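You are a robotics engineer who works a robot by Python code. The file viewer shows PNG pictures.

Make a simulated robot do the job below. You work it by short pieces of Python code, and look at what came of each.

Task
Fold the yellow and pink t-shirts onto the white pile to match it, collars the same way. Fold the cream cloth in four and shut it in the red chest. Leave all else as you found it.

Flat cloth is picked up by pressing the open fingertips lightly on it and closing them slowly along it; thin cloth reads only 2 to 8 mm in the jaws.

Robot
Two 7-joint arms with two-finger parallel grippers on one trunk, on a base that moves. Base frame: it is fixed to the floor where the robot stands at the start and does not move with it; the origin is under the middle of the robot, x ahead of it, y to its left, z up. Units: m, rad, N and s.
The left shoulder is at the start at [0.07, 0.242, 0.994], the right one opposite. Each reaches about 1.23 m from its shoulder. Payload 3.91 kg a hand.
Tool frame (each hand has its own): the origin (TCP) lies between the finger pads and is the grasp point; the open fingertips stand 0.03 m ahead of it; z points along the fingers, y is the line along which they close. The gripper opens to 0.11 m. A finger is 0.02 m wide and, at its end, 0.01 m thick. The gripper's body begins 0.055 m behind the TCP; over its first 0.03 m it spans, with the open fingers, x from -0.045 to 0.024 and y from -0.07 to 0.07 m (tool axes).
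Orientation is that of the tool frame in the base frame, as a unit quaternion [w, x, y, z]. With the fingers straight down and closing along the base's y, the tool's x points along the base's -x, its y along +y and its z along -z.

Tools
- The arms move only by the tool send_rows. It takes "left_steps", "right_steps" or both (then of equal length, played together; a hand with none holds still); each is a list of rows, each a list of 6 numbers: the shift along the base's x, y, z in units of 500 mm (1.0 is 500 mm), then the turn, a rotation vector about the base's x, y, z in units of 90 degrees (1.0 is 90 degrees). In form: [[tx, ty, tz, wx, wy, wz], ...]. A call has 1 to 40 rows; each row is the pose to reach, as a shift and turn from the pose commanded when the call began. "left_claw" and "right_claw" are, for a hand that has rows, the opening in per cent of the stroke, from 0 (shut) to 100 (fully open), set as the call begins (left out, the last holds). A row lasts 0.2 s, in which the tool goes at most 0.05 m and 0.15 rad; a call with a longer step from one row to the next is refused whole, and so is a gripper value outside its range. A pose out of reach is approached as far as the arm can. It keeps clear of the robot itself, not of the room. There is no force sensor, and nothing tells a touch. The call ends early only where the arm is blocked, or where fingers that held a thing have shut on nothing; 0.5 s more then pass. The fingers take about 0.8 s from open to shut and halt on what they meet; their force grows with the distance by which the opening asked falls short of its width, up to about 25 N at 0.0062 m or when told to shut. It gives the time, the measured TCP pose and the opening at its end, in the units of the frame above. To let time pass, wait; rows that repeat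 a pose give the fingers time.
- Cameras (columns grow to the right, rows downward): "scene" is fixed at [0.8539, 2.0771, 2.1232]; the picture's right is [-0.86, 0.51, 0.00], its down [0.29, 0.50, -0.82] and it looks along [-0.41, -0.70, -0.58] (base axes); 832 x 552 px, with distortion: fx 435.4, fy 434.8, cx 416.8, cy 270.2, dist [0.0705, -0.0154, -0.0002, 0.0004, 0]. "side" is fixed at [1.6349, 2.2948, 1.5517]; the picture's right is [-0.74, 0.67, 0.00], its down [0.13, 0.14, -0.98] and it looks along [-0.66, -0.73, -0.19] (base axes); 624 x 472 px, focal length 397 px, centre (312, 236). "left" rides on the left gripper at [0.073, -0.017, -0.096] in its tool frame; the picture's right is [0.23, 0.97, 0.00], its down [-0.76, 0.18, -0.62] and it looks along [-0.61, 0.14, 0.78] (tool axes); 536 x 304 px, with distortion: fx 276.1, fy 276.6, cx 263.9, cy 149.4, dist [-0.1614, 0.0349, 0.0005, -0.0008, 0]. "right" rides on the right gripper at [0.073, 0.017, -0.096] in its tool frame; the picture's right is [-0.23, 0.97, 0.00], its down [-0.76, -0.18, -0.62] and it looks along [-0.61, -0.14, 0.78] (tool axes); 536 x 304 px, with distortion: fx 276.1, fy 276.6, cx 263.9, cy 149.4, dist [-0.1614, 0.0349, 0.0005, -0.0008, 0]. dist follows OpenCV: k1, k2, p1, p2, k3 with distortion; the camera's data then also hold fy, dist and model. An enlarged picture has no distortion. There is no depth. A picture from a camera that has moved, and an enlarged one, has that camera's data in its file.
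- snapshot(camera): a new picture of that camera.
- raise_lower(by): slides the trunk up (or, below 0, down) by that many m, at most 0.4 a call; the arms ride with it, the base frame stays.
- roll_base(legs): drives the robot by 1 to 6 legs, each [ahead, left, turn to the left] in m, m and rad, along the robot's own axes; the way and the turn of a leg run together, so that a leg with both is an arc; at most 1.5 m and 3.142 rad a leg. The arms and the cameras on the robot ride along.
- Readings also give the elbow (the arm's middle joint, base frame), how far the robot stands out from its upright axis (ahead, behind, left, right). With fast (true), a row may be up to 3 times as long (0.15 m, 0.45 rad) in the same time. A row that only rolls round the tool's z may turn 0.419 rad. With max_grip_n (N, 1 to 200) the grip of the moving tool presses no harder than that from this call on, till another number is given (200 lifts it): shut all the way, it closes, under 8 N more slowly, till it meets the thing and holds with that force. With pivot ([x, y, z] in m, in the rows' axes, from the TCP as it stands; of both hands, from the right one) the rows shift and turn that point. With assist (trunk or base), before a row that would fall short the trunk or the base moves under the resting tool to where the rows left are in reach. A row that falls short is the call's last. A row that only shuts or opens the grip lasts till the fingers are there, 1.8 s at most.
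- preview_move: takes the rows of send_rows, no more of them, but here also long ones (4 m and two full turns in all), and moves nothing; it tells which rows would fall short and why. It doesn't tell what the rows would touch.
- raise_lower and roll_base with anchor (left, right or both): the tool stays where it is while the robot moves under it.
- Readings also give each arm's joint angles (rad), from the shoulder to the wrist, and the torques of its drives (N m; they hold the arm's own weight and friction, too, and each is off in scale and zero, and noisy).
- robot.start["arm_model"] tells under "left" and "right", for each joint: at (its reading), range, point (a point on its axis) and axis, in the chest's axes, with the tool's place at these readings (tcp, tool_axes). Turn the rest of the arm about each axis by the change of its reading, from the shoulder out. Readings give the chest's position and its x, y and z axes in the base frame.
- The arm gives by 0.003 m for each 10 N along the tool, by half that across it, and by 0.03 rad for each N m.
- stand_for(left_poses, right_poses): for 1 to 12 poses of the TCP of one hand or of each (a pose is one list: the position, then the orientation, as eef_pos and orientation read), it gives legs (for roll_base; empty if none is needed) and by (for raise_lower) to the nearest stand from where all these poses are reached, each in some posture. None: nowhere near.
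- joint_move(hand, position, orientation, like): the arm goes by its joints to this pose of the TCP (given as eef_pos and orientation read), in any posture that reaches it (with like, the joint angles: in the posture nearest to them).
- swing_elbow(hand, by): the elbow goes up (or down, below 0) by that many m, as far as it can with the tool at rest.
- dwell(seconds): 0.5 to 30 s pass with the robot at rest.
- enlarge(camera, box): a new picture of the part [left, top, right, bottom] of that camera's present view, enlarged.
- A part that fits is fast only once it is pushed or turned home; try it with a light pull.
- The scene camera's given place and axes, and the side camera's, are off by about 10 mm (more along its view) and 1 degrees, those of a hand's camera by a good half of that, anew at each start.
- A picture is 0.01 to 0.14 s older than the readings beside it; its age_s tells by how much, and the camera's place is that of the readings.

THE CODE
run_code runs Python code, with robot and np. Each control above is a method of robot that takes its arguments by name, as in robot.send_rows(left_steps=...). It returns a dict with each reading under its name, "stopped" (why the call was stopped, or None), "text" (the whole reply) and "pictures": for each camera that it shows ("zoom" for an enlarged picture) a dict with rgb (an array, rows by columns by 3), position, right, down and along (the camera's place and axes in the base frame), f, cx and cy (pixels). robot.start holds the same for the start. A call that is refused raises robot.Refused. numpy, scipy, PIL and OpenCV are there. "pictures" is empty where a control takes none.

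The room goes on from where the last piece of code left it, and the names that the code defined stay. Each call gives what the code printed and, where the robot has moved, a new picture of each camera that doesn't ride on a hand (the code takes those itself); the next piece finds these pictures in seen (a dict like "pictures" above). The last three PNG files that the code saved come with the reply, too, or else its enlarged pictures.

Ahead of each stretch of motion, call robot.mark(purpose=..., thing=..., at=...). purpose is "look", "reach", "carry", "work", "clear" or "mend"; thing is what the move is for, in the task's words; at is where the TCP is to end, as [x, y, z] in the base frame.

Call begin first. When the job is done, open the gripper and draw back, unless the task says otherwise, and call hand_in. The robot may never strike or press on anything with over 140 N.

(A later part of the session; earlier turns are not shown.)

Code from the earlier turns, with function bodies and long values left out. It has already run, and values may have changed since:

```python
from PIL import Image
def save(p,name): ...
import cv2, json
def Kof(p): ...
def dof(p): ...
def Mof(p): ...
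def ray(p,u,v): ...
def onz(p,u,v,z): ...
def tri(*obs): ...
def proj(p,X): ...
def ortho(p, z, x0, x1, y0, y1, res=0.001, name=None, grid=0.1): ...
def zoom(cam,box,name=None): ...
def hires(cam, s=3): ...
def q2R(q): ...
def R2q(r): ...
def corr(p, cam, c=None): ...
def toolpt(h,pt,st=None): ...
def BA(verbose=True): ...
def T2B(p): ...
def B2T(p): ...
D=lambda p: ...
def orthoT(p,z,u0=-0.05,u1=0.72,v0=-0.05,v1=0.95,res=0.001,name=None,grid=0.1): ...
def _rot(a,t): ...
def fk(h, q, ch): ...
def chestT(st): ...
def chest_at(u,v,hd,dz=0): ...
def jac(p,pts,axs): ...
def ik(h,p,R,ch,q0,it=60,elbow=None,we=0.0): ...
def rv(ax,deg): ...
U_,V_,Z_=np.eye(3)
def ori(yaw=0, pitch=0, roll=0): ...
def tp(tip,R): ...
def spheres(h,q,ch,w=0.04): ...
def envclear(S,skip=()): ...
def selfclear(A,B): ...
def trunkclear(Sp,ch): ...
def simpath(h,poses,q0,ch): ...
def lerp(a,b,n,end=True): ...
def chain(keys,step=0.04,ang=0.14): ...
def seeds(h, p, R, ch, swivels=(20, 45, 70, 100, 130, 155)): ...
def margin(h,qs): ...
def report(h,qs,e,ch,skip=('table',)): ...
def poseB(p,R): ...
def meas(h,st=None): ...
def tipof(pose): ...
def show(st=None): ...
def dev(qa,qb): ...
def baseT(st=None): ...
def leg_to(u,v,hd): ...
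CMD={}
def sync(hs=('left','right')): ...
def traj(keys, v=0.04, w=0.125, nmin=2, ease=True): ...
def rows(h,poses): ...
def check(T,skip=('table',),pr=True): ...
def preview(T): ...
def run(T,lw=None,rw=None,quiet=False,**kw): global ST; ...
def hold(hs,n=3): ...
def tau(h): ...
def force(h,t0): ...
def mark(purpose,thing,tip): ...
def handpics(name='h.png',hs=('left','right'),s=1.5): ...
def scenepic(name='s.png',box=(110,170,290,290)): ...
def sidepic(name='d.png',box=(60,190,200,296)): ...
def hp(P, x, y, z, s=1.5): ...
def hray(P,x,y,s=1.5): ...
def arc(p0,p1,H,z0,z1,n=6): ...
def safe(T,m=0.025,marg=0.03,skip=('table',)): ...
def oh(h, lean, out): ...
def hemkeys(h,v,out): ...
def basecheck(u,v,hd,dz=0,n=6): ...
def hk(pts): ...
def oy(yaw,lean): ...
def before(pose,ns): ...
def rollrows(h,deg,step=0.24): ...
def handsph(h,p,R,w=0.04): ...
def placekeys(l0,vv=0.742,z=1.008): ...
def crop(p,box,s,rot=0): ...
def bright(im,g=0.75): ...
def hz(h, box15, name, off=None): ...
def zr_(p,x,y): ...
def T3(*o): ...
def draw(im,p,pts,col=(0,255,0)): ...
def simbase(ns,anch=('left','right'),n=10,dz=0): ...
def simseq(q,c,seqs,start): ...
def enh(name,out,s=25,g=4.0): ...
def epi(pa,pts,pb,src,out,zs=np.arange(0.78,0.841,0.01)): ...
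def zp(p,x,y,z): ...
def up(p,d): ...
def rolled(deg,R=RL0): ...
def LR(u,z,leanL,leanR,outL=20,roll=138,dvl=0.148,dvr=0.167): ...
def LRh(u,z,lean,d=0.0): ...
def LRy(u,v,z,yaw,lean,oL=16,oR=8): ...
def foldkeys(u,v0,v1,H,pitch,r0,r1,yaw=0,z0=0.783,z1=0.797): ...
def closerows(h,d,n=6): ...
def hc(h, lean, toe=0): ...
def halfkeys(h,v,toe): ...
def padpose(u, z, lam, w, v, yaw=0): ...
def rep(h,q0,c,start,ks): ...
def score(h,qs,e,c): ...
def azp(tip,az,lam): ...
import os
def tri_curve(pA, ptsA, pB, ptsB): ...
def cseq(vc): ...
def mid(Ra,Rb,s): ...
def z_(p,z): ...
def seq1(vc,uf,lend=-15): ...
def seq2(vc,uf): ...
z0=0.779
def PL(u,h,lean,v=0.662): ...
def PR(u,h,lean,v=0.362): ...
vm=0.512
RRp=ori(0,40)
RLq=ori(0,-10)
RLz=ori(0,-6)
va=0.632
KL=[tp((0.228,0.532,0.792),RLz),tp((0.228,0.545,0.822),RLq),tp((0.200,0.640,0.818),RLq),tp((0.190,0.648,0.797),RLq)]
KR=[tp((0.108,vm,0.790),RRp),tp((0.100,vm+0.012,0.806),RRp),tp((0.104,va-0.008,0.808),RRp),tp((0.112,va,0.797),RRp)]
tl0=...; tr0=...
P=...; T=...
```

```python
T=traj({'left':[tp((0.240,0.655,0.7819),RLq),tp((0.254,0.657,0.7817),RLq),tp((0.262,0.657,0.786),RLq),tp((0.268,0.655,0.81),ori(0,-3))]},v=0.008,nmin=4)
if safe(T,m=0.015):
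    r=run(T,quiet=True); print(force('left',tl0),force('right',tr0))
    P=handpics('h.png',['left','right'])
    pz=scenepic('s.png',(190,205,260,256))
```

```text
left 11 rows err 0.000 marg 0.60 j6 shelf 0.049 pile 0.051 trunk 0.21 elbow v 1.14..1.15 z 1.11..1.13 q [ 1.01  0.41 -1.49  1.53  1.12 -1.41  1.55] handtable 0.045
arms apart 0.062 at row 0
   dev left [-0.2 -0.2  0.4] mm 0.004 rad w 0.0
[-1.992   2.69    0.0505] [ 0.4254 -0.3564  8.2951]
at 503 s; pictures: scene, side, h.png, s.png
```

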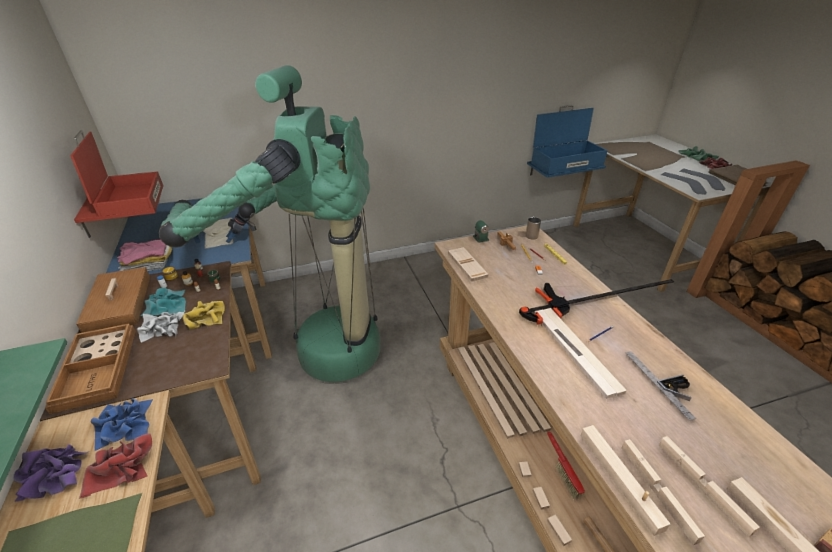

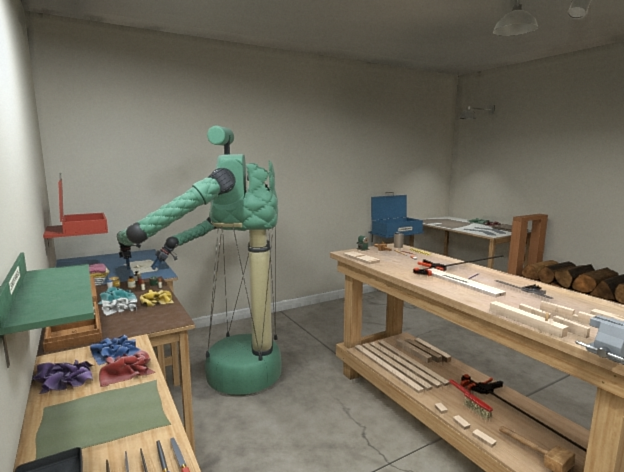

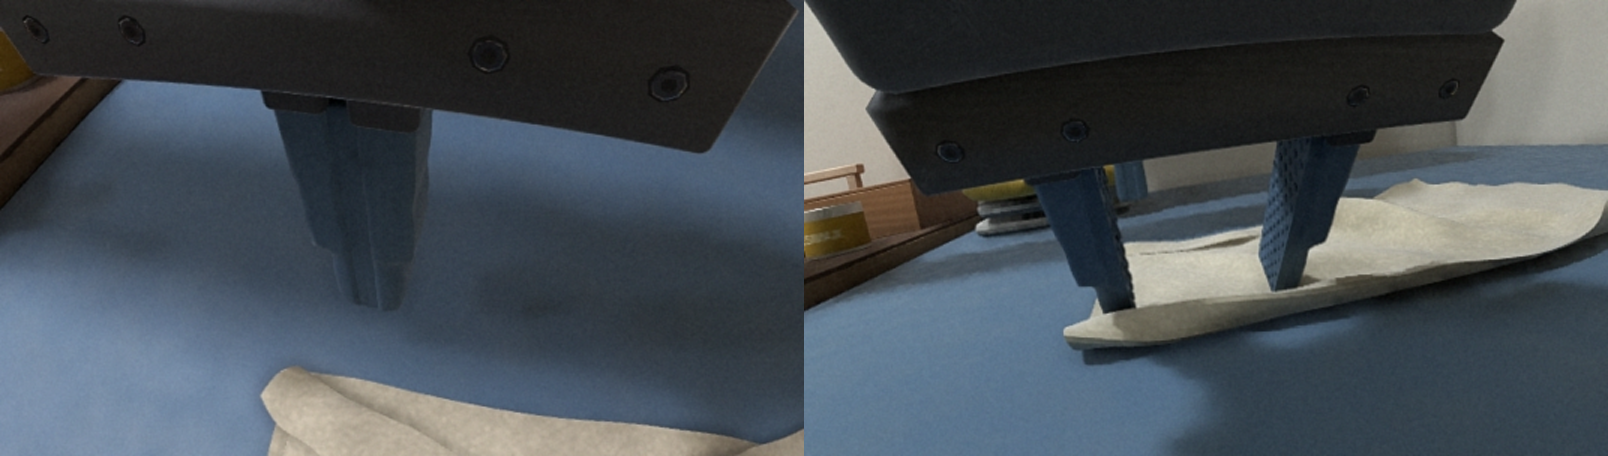

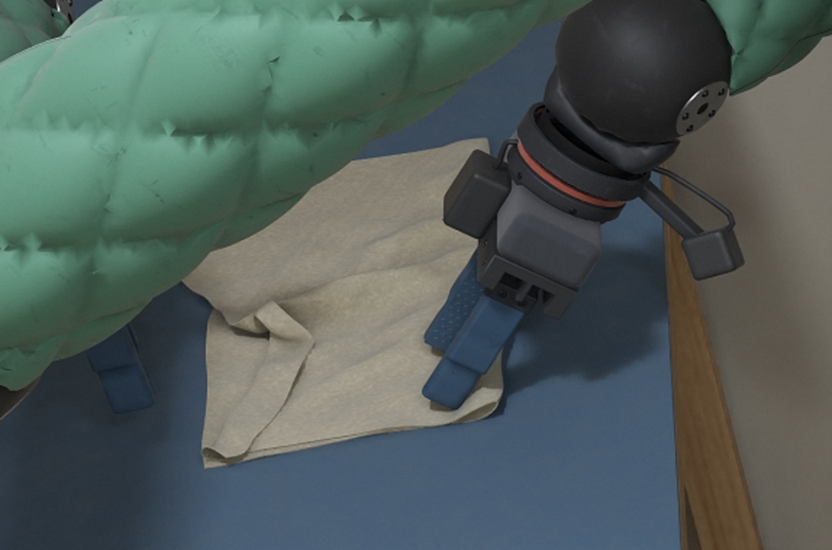

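```python
angR=19.0; aR=rv(Z_,angR)@U_; bR=rv(Z_,angR)@V_
TRc=np.array([0.291,0.412,0]); pR=TRc-0.026*aR+0.016*bR
RRq=rv(Z_,angR)@oh('right',0,0); RLr=oh('left',0,0)
Rl0=CMD['left'][1]; Rr0=CMD['right'][1]
KR=[tp((0.112,va,0.805),RRp),tp((0.115,0.56,0.845),mid(Rr0,RRq,0.25)),tp((0.19,0.43,0.85),mid(Rr0,RRq,0.7)),tp(z_(pR,0.82),RRq)]
KL=[tp((0.266,0.656,0.815),Rl0),tp((0.255,0.665,0.825),mid(Rl0,RLr,0.2)),tp((0.24,0.672,0.825),mid(Rl0,RLr,0.7)),tp((0.232,0.670,0.815),RLr)]
T=traj({'left':KL,'right':KR},v=0.035,w=0.135)
if safe(T,m=0.015):
    mark('mend','cream cloth',z_(pR,0.781))
    r=run(T,lw=0.036,rw=0.04)
    P=handpics('h.png',['left','right'])
    pz=scenepic('s.png',(190,205,260,256))
    tl0=tau('left'); tr0=tau('right')
```

```text
left 18 rows err 0.000 marg 0.60 j6 shelf 0.053 pile 0.064 trunk 0.23 elbow v 1.15..1.16 z 1.14..1.19 q [ 1.16  0.44 -1.73  1.65  1.16 -1.29  0.15] handtable 0.078
right 18 rows err 0.000 marg 0.40 j4 shelf 0.077 rwall 0.150 trunk 0.22 elbow v 0.21..0.32 z 1.03..1.23 q [ 1.16  0.67 -1.63  1.45  1.28 -1.23 -1.48] handtable 0.050
arms apart 0.079 at row 2
t 507.2 stopped None
  left tip [0.2313 0.6699 0.8157] z [-0.  0. -1.] w 0.036 elbow [0.26 1.15 1.19] q [1.155, 0.442, -1.721, 1.665, 1.141, -1.295, 0.166]
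  right tip [0.2606 0.4189 0.821 ] z [ 0.01  0.   -1.  ] w 0.0398 elbow [-0.19  0.26  1.22] q [1.148, 0.686, -1.602, 1.471, 1.255, -1.234, -1.477]
   dev left [-0.6 -0.2  0.7] mm 0.004 rad w 0.036
   dev right [-0.8  0.1  1. ] mm 0.007 rad w 0.0398
at 507 s; pictures: scene, side, h.png, s.png
```

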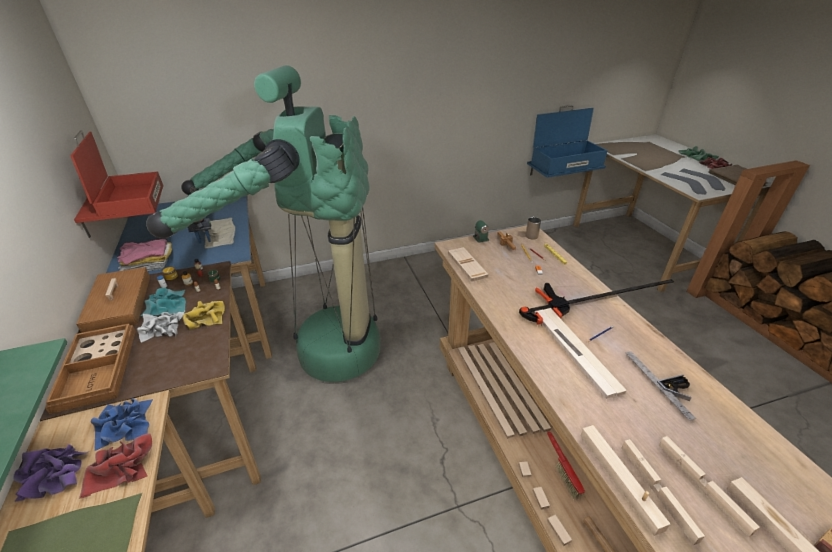

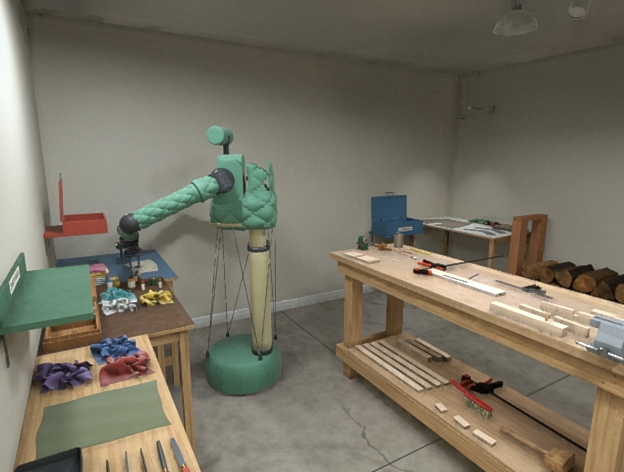

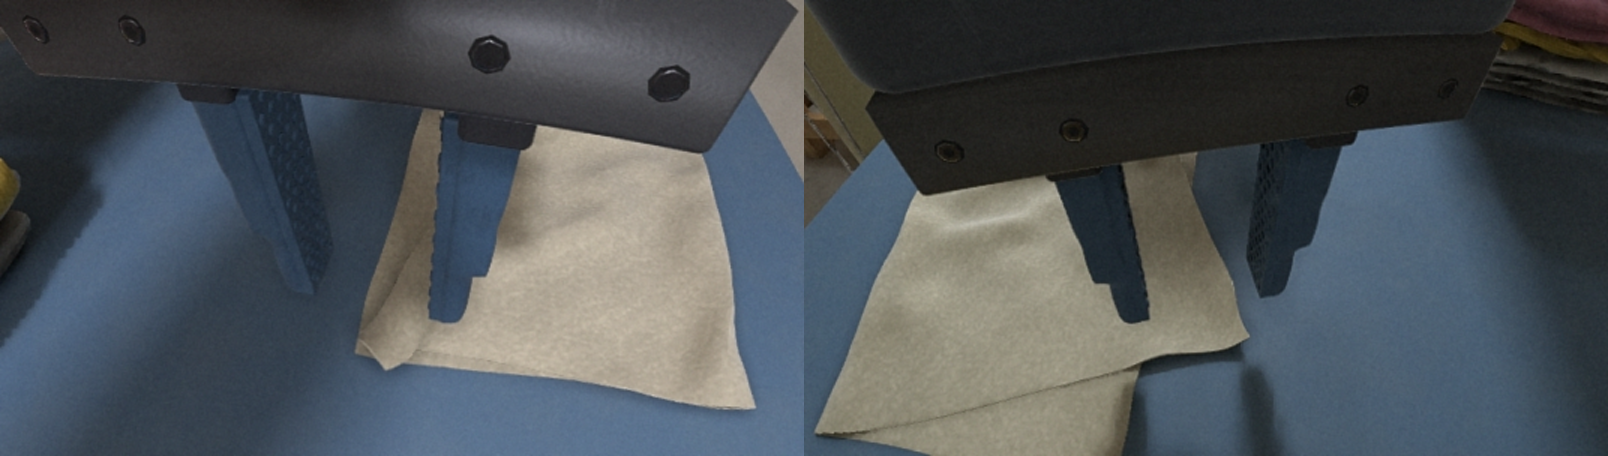

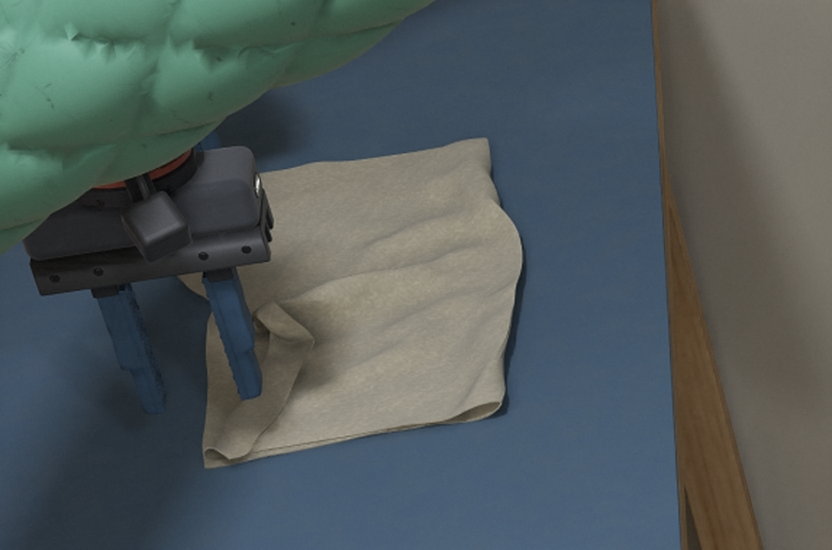

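```python
pl=hz('left',(320,290,480,400),'z1.png')
pr=hz('right',(1090,270,1300,420),'z2.png')
pz=scenepic('s.png',(203,238,221,250))
psd=sidepic('d.png',(125,250,170,284))
os.utime('z1.png');os.utime('z2.png');os.utime('s.png')
Image.open('z1.png').save('z1.png'); Image.open('z2.png').save('z2.png'); Image.open('s.png').save('s.png')
```

```text
at 507 s; pictures: z1.png, z2.png, s.png
```

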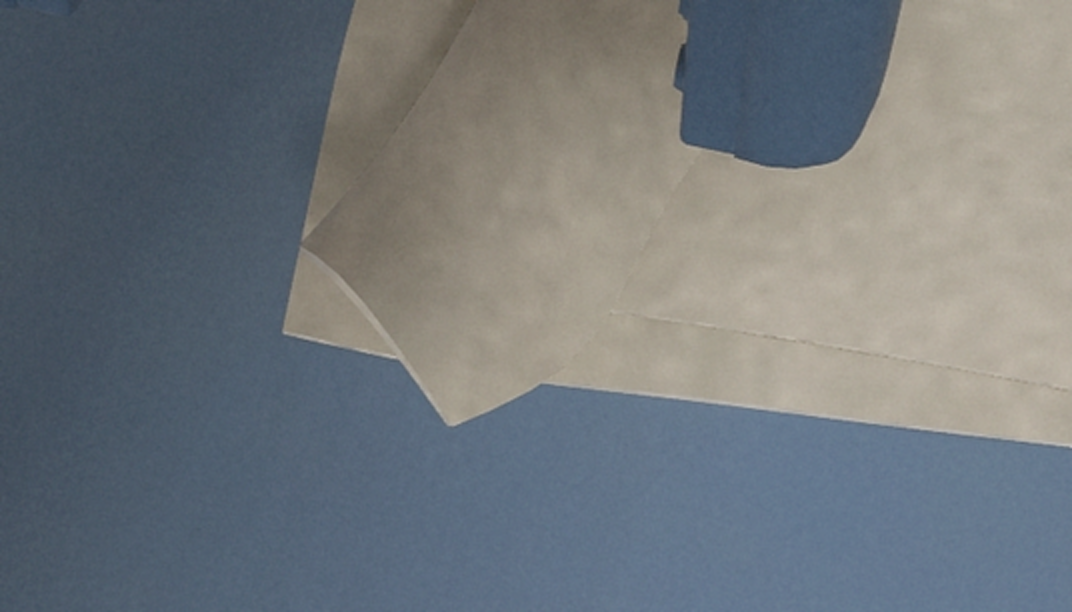

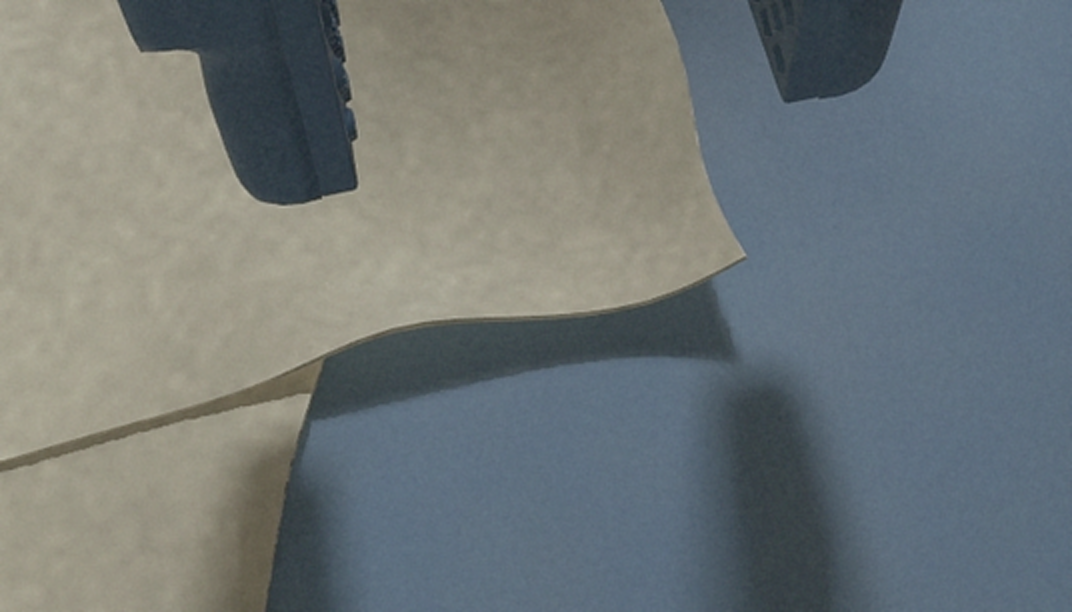

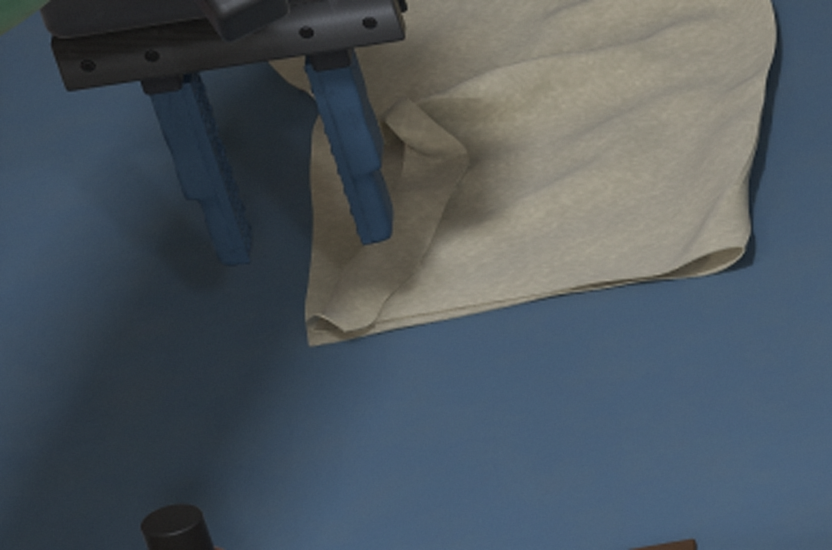

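```python
psd=sidepic('d.png',(118,255,153,281))
Image.fromarray(cv2.resize(np.array(Image.open('d.png')),None,fx=2,fy=2,interpolation=cv2.INTER_CUBIC)).save('d.png')
print('L corner'); T3(zr_(pl,451,426),(pz,345,331))
print('L apex'); T3(zr_(pl,303,245),(pz,308,319))
print('FL'); T3(zr_(pl,284,333),(pz,310,347))
for z in(0.78,0.785,0.79,0.795): print(z,zp(pr,746,257,z),zp(pr,600,312,z),zp(pr,420,322,z),zp(pr,700,150,z))
print(zp(pr,325,357,0.779),zp(pr,268,610,0.779))
```

```text
L corner
[0.2238 0.6879 0.7862] [0.0003 0.0003]
L apex
[0.2364 0.679  0.7885] [0.0005 0.0005]
FL
[0.2381 0.6816 0.7784] [0.0004 0.0004]
0.78 [0.2832 0.4198 0.78  ] [0.2667 0.4112 0.78  ] [0.2461 0.4078 0.78  ] [0.2769 0.4333 0.78  ]
0.785 [0.2829 0.4174 0.785 ] [0.2668 0.4091 0.785 ] [0.2469 0.4058 0.785 ] [0.2768 0.4306 0.785 ]
0.79 [0.2826 0.4151 0.79  ] [0.2669 0.407  0.79  ] [0.2476 0.4038 0.79  ] [0.2767 0.4279 0.79  ]
0.795 [0.2823 0.4127 0.795 ] [0.2671 0.4049 0.795 ] [0.2483 0.4018 0.795 ] [0.2765 0.4252 0.795 ]
[0.2359 0.403  0.779 ] [0.2356 0.3761 0.779 ]
at 507 s; pictures: d.png
```

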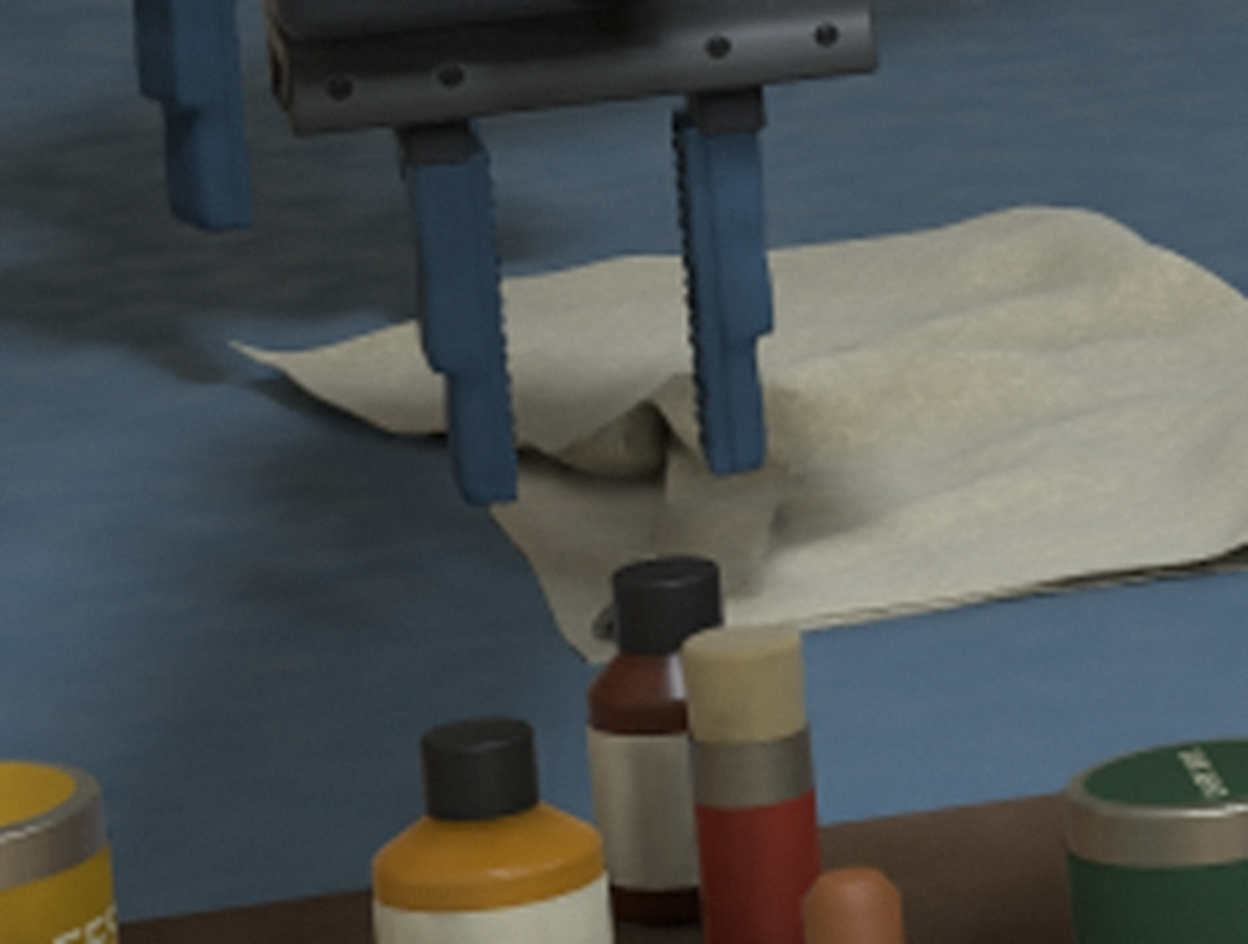

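```python
C=np.array([0.2826,0.415,0]); pR=C-0.0155*aR+0.012*bR
KL=[tp((0.226,0.683,0.797),RLr),tp((0.2255,0.683,0.7828),RLr)]
KR=[tp(z_(pR,0.797),RRq),tp(z_(pR,0.7795),RRq)]
T=traj({'left':KL,'right':KR},v=0.012,nmin=4)
if safe(T,m=0.015):
    r=run(T,quiet=True); print(force('left',tl0),force('right',tr0))
    pl=hz('left',(250,220,500,380),'z1.png')
    pr=hz('right',(1080,220,1330,380),'z2.png')
```

```text
left 6 rows err 0.000 marg 0.72 j6 shelf 0.079 pile 0.097 trunk 0.24 elbow v 1.15..1.16 z 1.17..1.19 q [ 1.12  0.45 -1.74  1.65  1.11 -1.26  0.16] handtable 0.047
right 6 rows err 0.000 marg 0.77 j6 shelf 0.077 rwall 0.201 trunk 0.26 elbow v 0.26..0.27 z 1.20..1.22 q [ 1.11  0.65 -1.61  1.4   1.25 -1.2  -1.5 ] handtable 0.043
arms apart 0.147 at row 0
   dev left [-0.4  0.3  0.6] mm 0.004 rad w 0.036
   dev right [-0.7  0.3  2.2] mm 0.008 rad w 0.0398
[ 0.4527 -1.2153 -0.4992] [-0.6493  1.0347  5.1613]
at 509 s; pictures: scene, side, z1.png, z2.png
```

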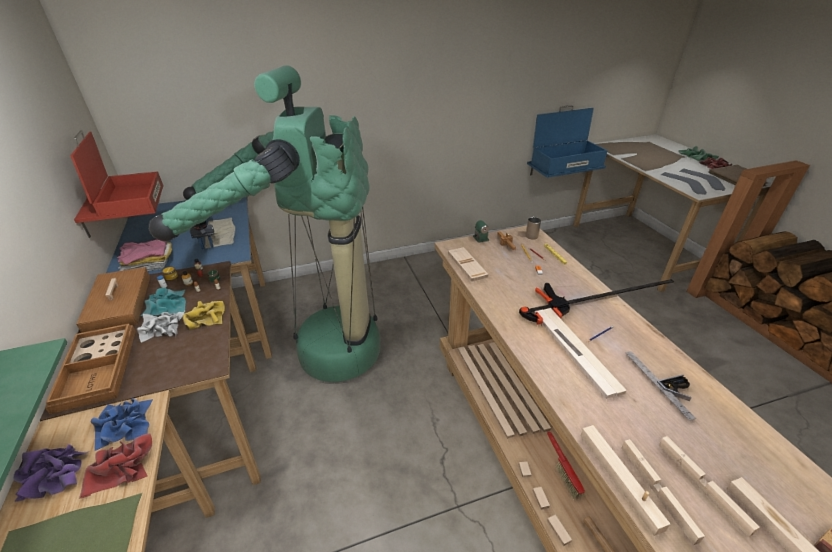

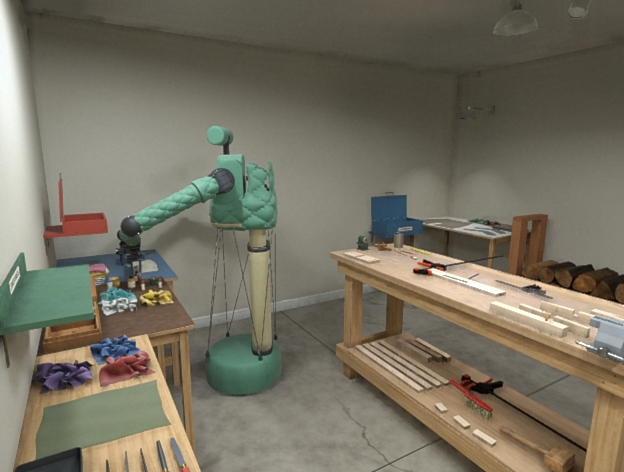

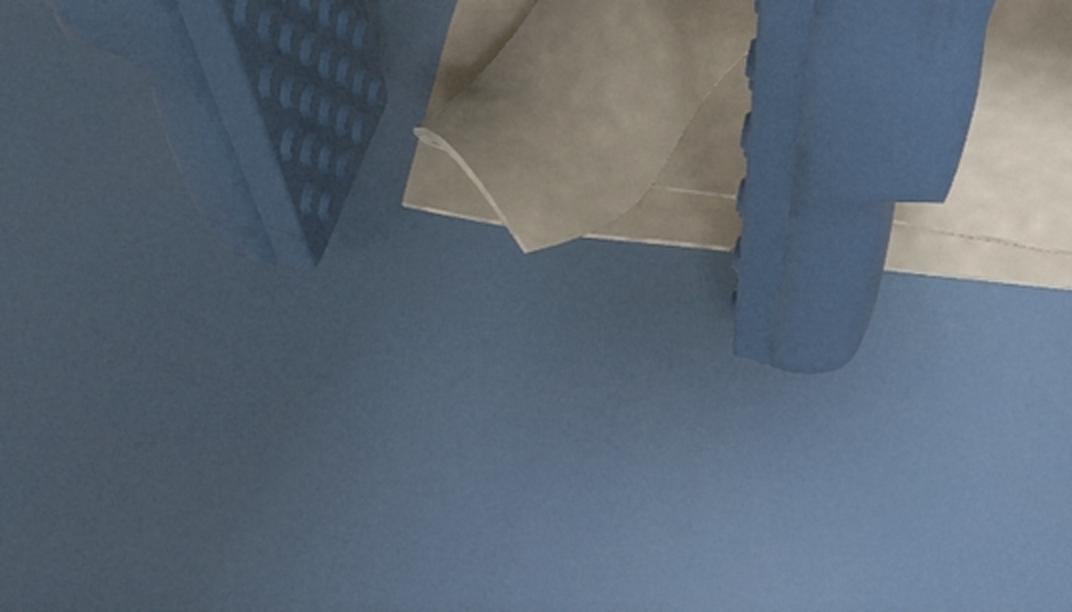

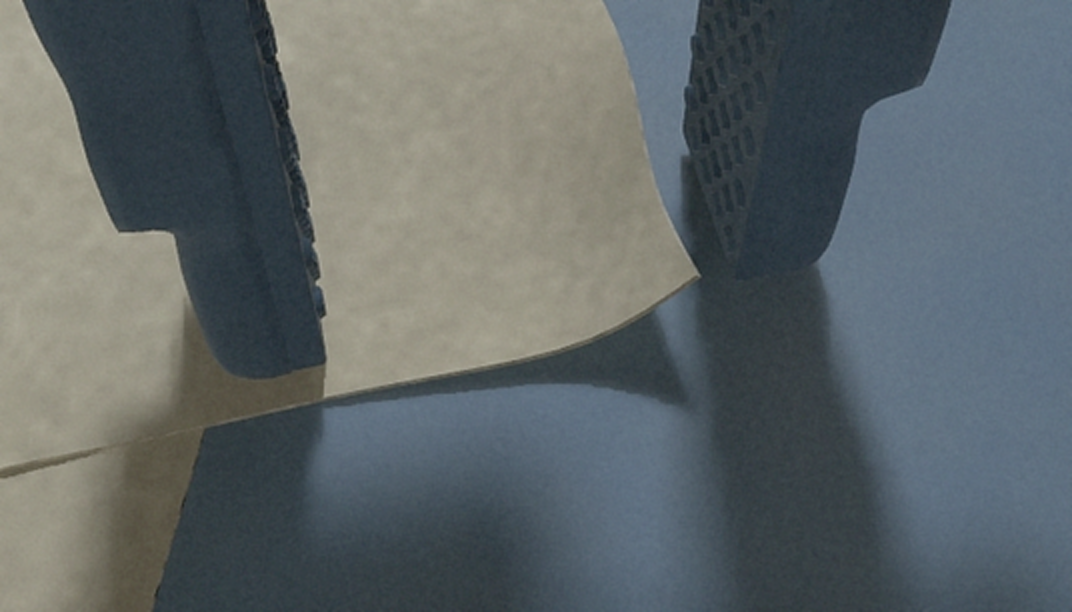

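```python
pl_,Rl_=CMD['left']; pr_,Rr_=CMD['right']
for k,(lw,rw) in enumerate([(0.025,0.028),(0.014,0.016)]):
    r=run({'left':[(pl_+U_*0.0045*(k+1),Rl_)],'right':[(pr_-aR*0.0055*(k+1)+Z_*0.0004,Rr_)]},lw=lw,rw=rw,quiet=True)
pl=hz('left',(250,220,500,380),'z1.png')
pr=hz('right',(1080,220,1330,380),'z2.png')
```

```text
dev left [-0.6 -0.2  0.3] mm 0.005 rad w 0.025
   dev right [-0.4  0.   1.8] mm 0.007 rad w 0.0275
   dev left [-0.6 -0.1  0.3] mm 0.005 rad w 0.014
   dev right [-0.7  0.5  1.7] mm 0.004 rad w 0.0148
at 510 s; pictures: scene, side, z1.png, z2.png
```

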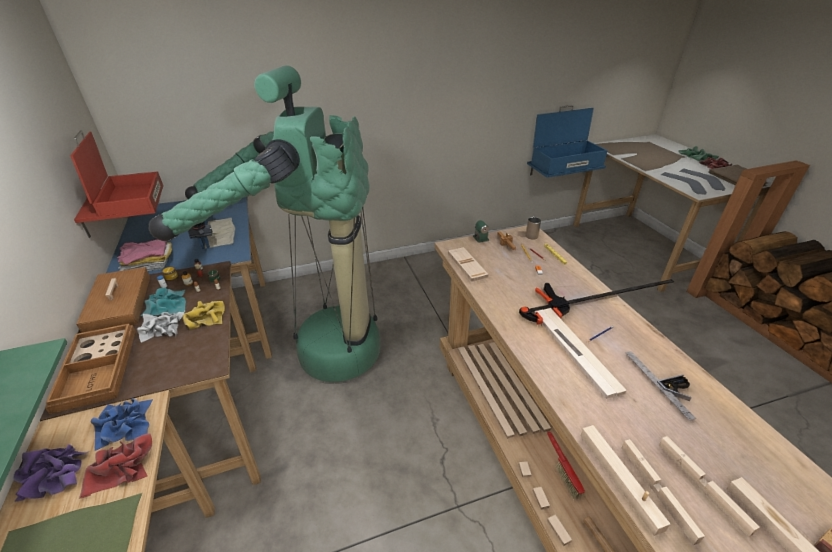

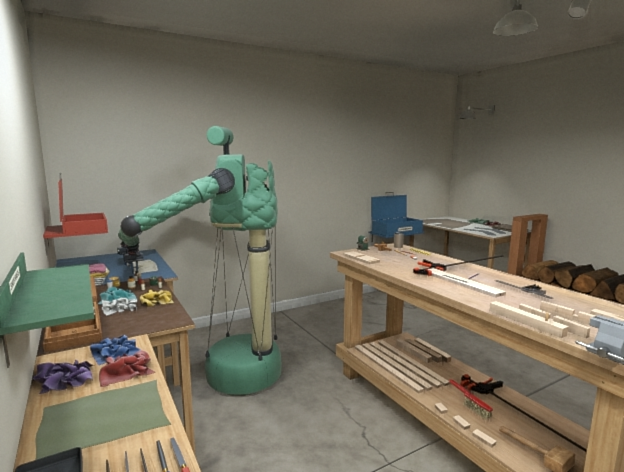

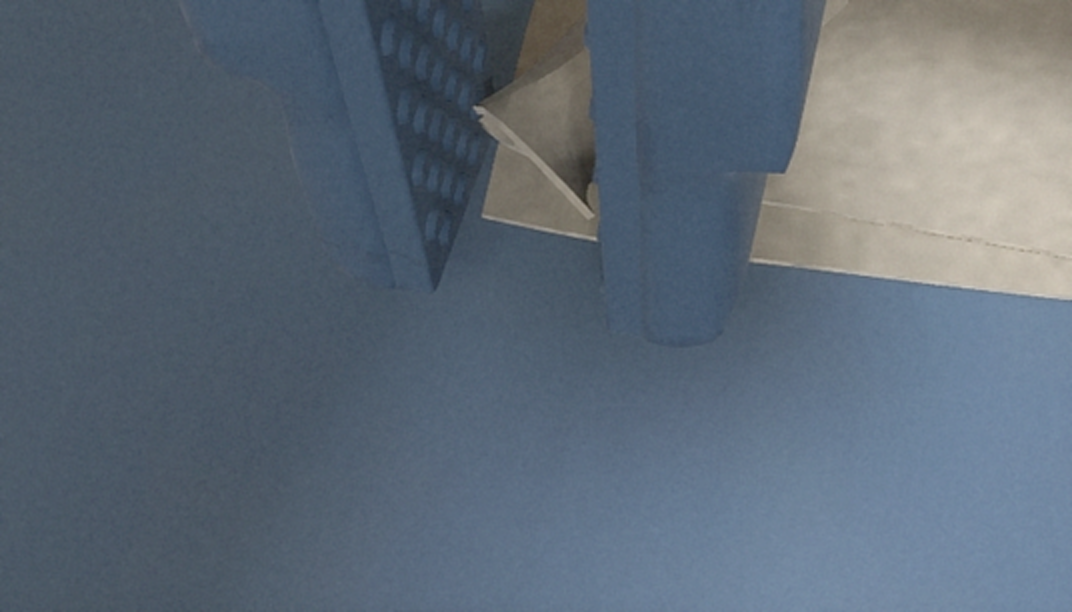

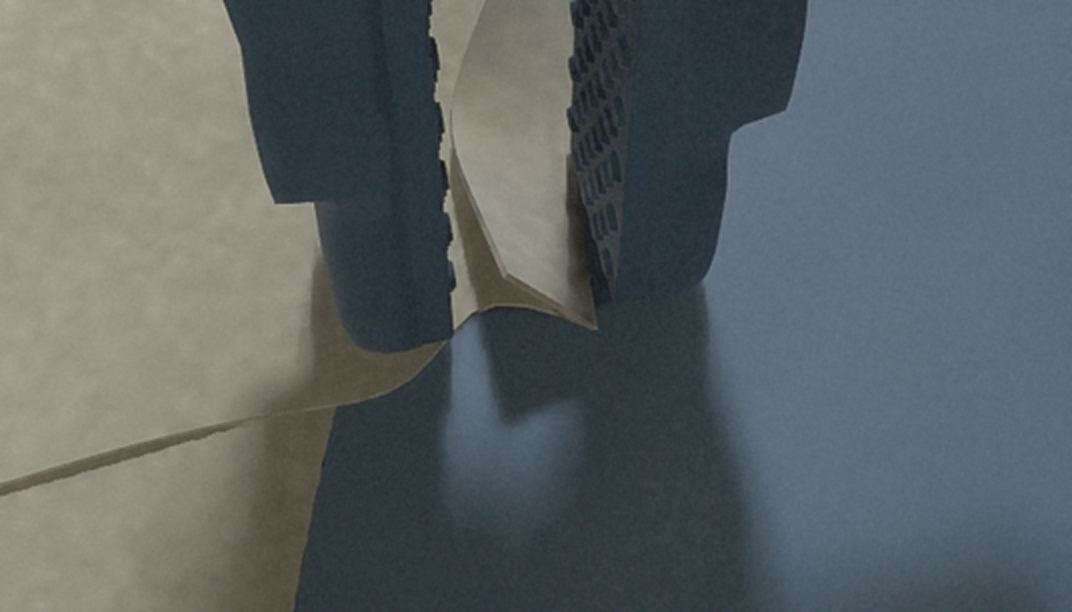

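```python
r=run({'left':[(pl_+U_*0.011,Rl_)]*4,'right':[(pr_-aR*0.016+Z_*0.0004,Rr_)]*4},lw=0.0,rw=0.0)
pl=hz('left',(250,220,500,380),'z1.png')
pr=hz('right',(1080,220,1330,380),'z2.png')
```

```text
t 511.1 stopped None
  left tip [0.2361 0.6825 0.783 ] z [-0. -0. -1.] w 0.002 elbow [0.26 1.16 1.18] q [1.129, 0.45, -1.742, 1.635, 1.122, -1.246, 0.147]
  right tip [0.2484 0.4167 0.7817] z [ 0.    0.01 -1.  ] w 0.0016 elbow [-0.2   0.27  1.2 ] q [1.114, 0.679, -1.62, 1.44, 1.239, -1.189, -1.487]
   dev left [-0.3 -0.4  0.2] mm 0.007 rad w 0.002
   dev right [-0.6  0.4  1.8] mm 0.006 rad w 0.0016
at 511 s; pictures: scene, side, z1.png, z2.png
```

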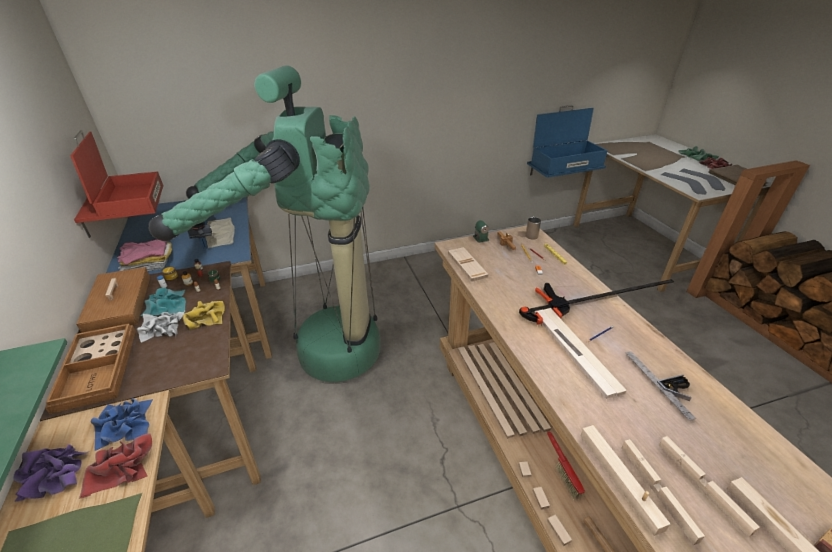

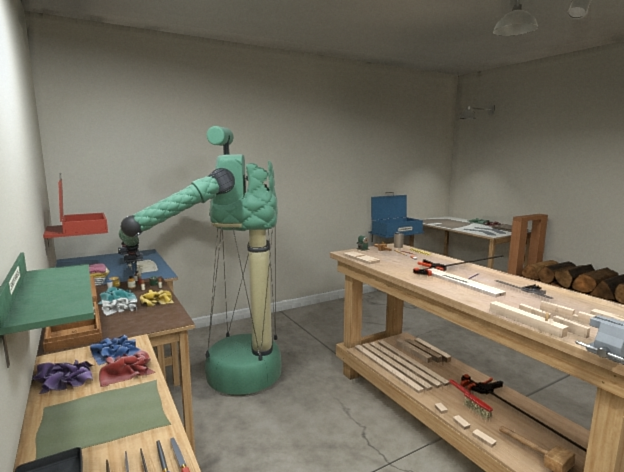

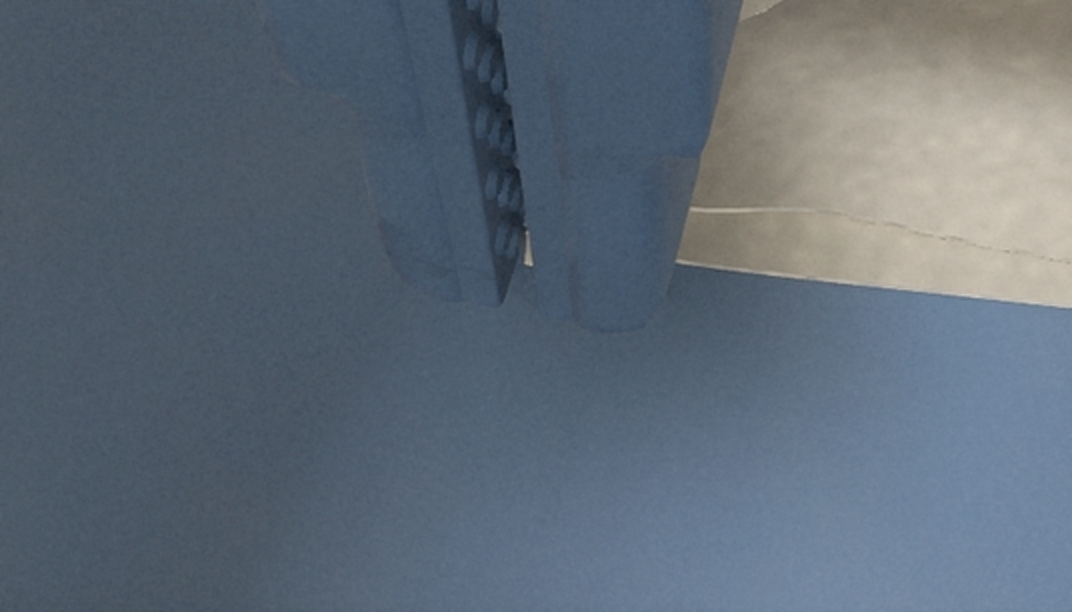

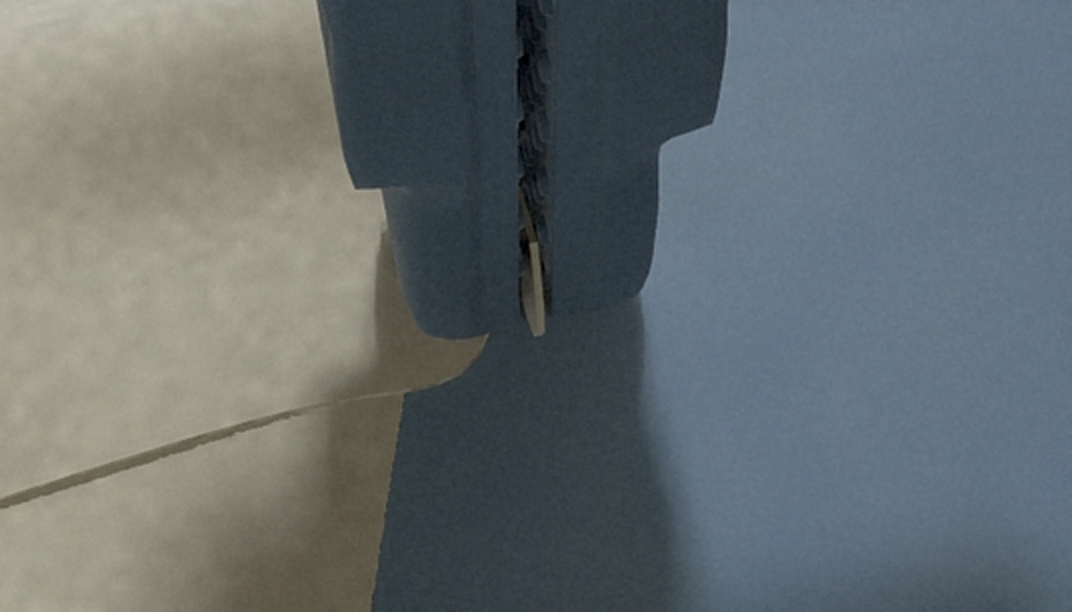

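```python
def PL(u,h,lean,v=0.681,out=0): return tp((u,v,z0+h),oh('left',lean,out))
def PR(u,h,lean,v=0.361,out=0,yaw=0): return tp((u,v,z0+h),rv(Z_,yaw)@oh('right',lean,out))
T=traj({'left':[PL(0.228,0.018,-2),PL(0.200,0.055,-8,out=5)],'right':[PR(0.243,0.020,-2,0.408,2,16),PR(0.205,0.058,-8,0.364,8,2)]},v=0.016,w=0.08)
if safe(T,m=0.015):
    mark('mend','cream cloth',(0.20,0.681,z0+0.055))
    r=run(T)
    P=handpics('h.png',['left','right'])
    pz=scenepic('s.png',(190,205,260,256))
    psd=sidepic('d.png',(120,245,175,286))
```

```text
left 8 rows err 0.000 marg 0.74 j6 shelf 0.077 pile 0.093 trunk 0.24 elbow v 1.15..1.18 z 1.18..1.19 q [ 1.13  0.5  -1.67  1.74  1.25 -1.23  0.12] handtable 0.051
right 8 rows err 0.000 marg 0.66 j6 shelf 0.096 rwall 0.175 trunk 0.27 elbow v 0.24..0.27 z 1.20..1.23 q [ 1.14  0.77 -1.55  1.43  1.47 -1.35 -1.36] handtable 0.050
arms apart 0.160 at row 0
t 513.3 stopped None
  left tip [0.1999 0.6808 0.8343] z [-0.13 -0.09 -0.99] w 0.002 elbow [0.26 1.19 1.19] q [1.134, 0.506, -1.677, 1.742, 1.246, -1.227, 0.129]
  right tip [0.2044 0.3638 0.8379] z [-0.14  0.14 -0.98] w 0.0016 elbow [-0.23  0.24  1.23] q [1.14, 0.777, -1.555, 1.443, 1.461, -1.347, -1.351]
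   dev left [-0.2 -0.2  0.3] mm 0.004 rad w 0.002
   dev right [-0.6 -0.2  0.9] mm 0.003 rad w 0.0016
at 513 s; pictures: scene, side, h.png, s.png, d.png
```

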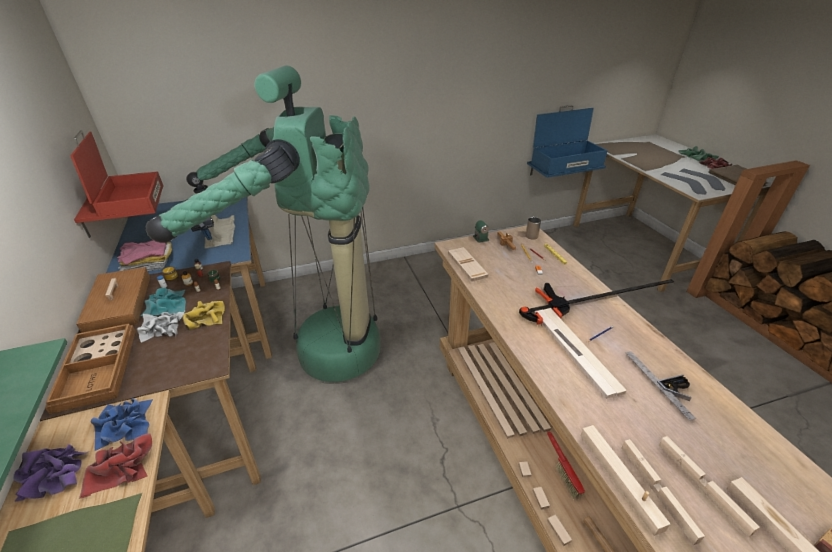

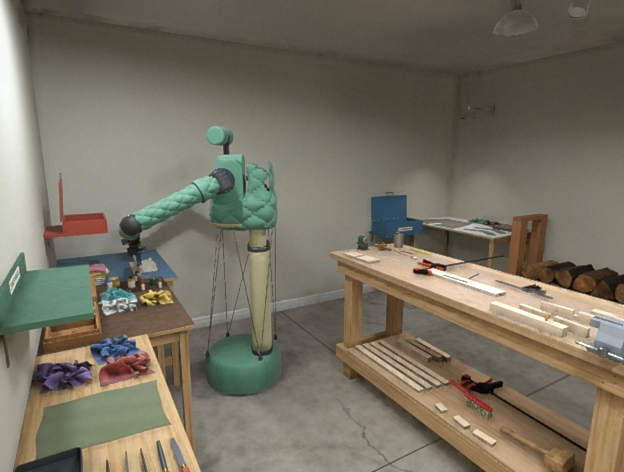

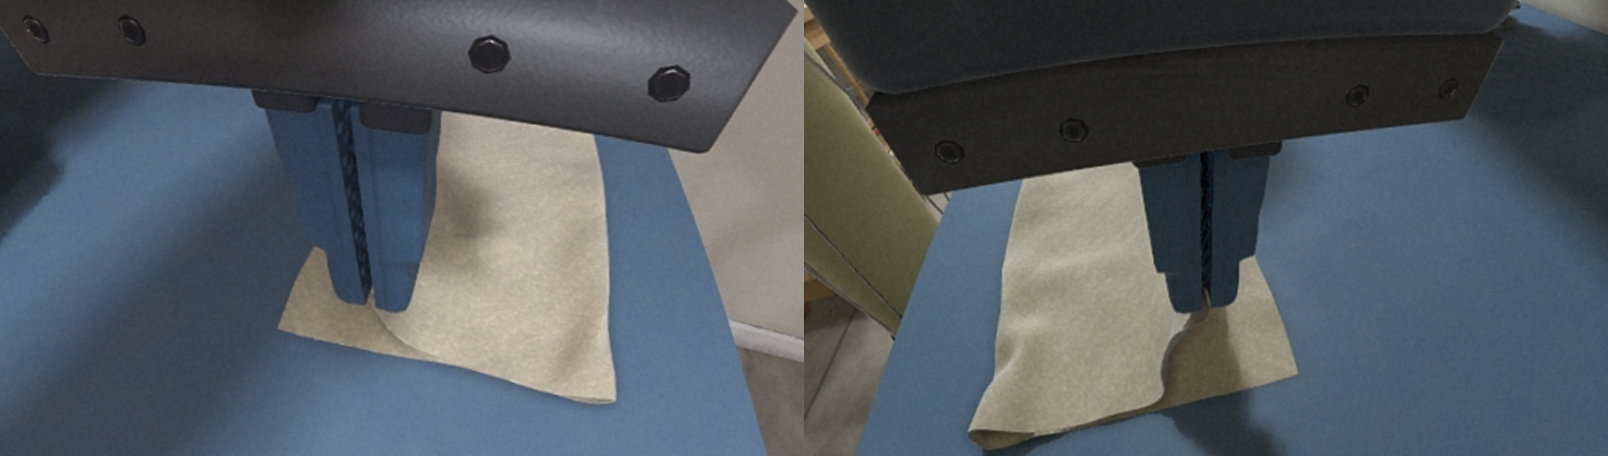

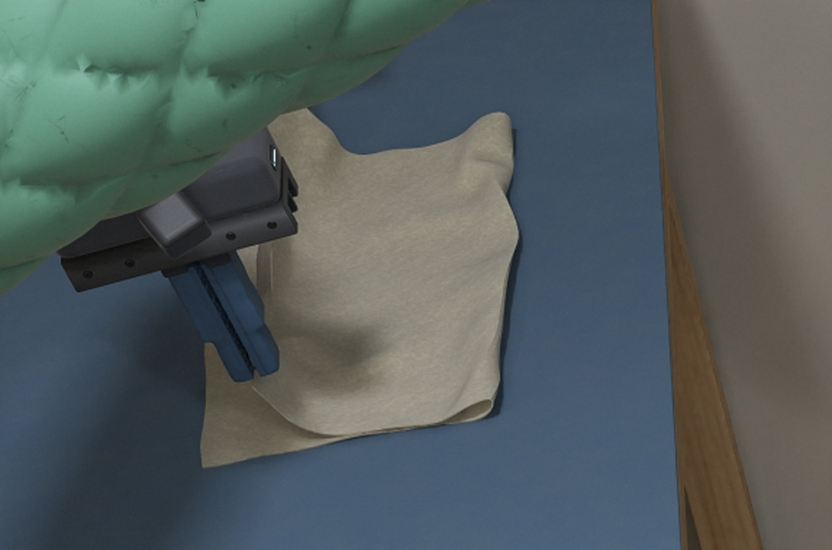

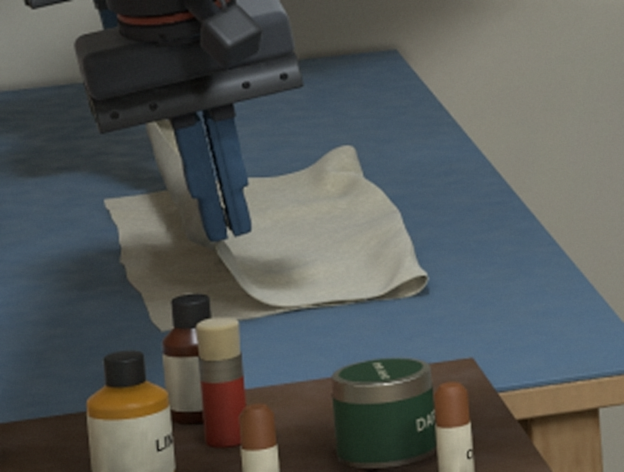

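```python
T=traj({'left':[PL(0.145,0.100,-6,out=6),PL(0.085,0.143,-4,out=6),PL(0.082,0.140,-4,out=6)],
        'right':[PR(0.150,0.105,-6,0.362,10),PR(0.084,0.152,-4,0.362,10),PR(0.060,0.130,-4,0.362,10)]},v=0.026,w=0.08)
if safe(T,m=0.015):
    r=run(T,quiet=True)
    pz=scenepic('s0.png',(190,205,260,256))
    T=traj({'left':[PL(0.135,0.098,-14,out=6),PL(0.205,0.032,-26,out=6)],'right':[PR(0.115,0.095,-14,0.362,10),PR(0.184,0.030,-26,0.362,10)]},v=0.022,w=0.08)
    if safe(T,m=0.015):
        mark('work','cream cloth',(0.205,0.681,z0+0.032))
        r=run(T)
        P=handpics('h.png',['left','right'])
        pz=scenepic('s.png',(190,205,260,256))
```

```text
left 10 rows err 0.000 marg 0.48 j4 shelf 0.088 pile 0.127 trunk 0.25 elbow v 1.17..1.19 z 1.19..1.21 q [ 1.18  0.48 -1.68  2.04  1.14 -1.35  0.45] handtable 0.103
right 10 rows err 0.000 marg 0.66 j6 rwall 0.121 shelf 0.149 trunk 0.28 elbow v 0.18..0.23 z 1.23..1.29 q [ 1.13  1.1  -1.53  1.85  1.46 -1.29 -1.24] handtable 0.106
arms apart 0.236 at row 0
   dev left [-0.3 -0.3  0.2] mm 0.002 rad w 0.002
   dev right [-1.1 -0.1  0.5] mm 0.005 rad w 0.0016
left 10 rows err 0.000 marg 0.50 j4 shelf 0.041 pile 0.075 trunk 0.24 elbow v 1.17..1.19 z 1.16..1.20 q [ 1.06  0.49 -1.59  1.55  1.59 -1.25 -0.14] handtable 0.066
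right 10 rows err 0.000 marg 0.41 j6 rwall 0.123 shelf 0.135 trunk 0.26 elbow v 0.19..0.27 z 1.21..1.28 q [ 1.13  0.66 -1.59  1.23  1.59 -1.59 -1.38] handtable 0.063
arms apart 0.243 at row 1
t 518.8 stopped None
  left tip [0.2039 0.6802 0.8118] z [-0.44 -0.1  -0.89] w 0.002 elbow [0.25 1.19 1.16] q [1.052, 0.496, -1.581, 1.562, 1.574, -1.246, -0.136]
  right tip [0.1833 0.3623 0.8098] z [-0.42  0.17 -0.89] w 0.0016 elbow [-0.19  0.27  1.21] q [1.136, 0.67, -1.602, 1.248, 1.587, -1.576, -1.365]
   dev left [-1.1 -0.8  0.8] mm 0.003 rad w 0.002
   dev right [-0.9  0.3  0.8] mm 0.008 rad w 0.0016
at 520 s; pictures: scene, side, s0.png, h.png, s.png
```

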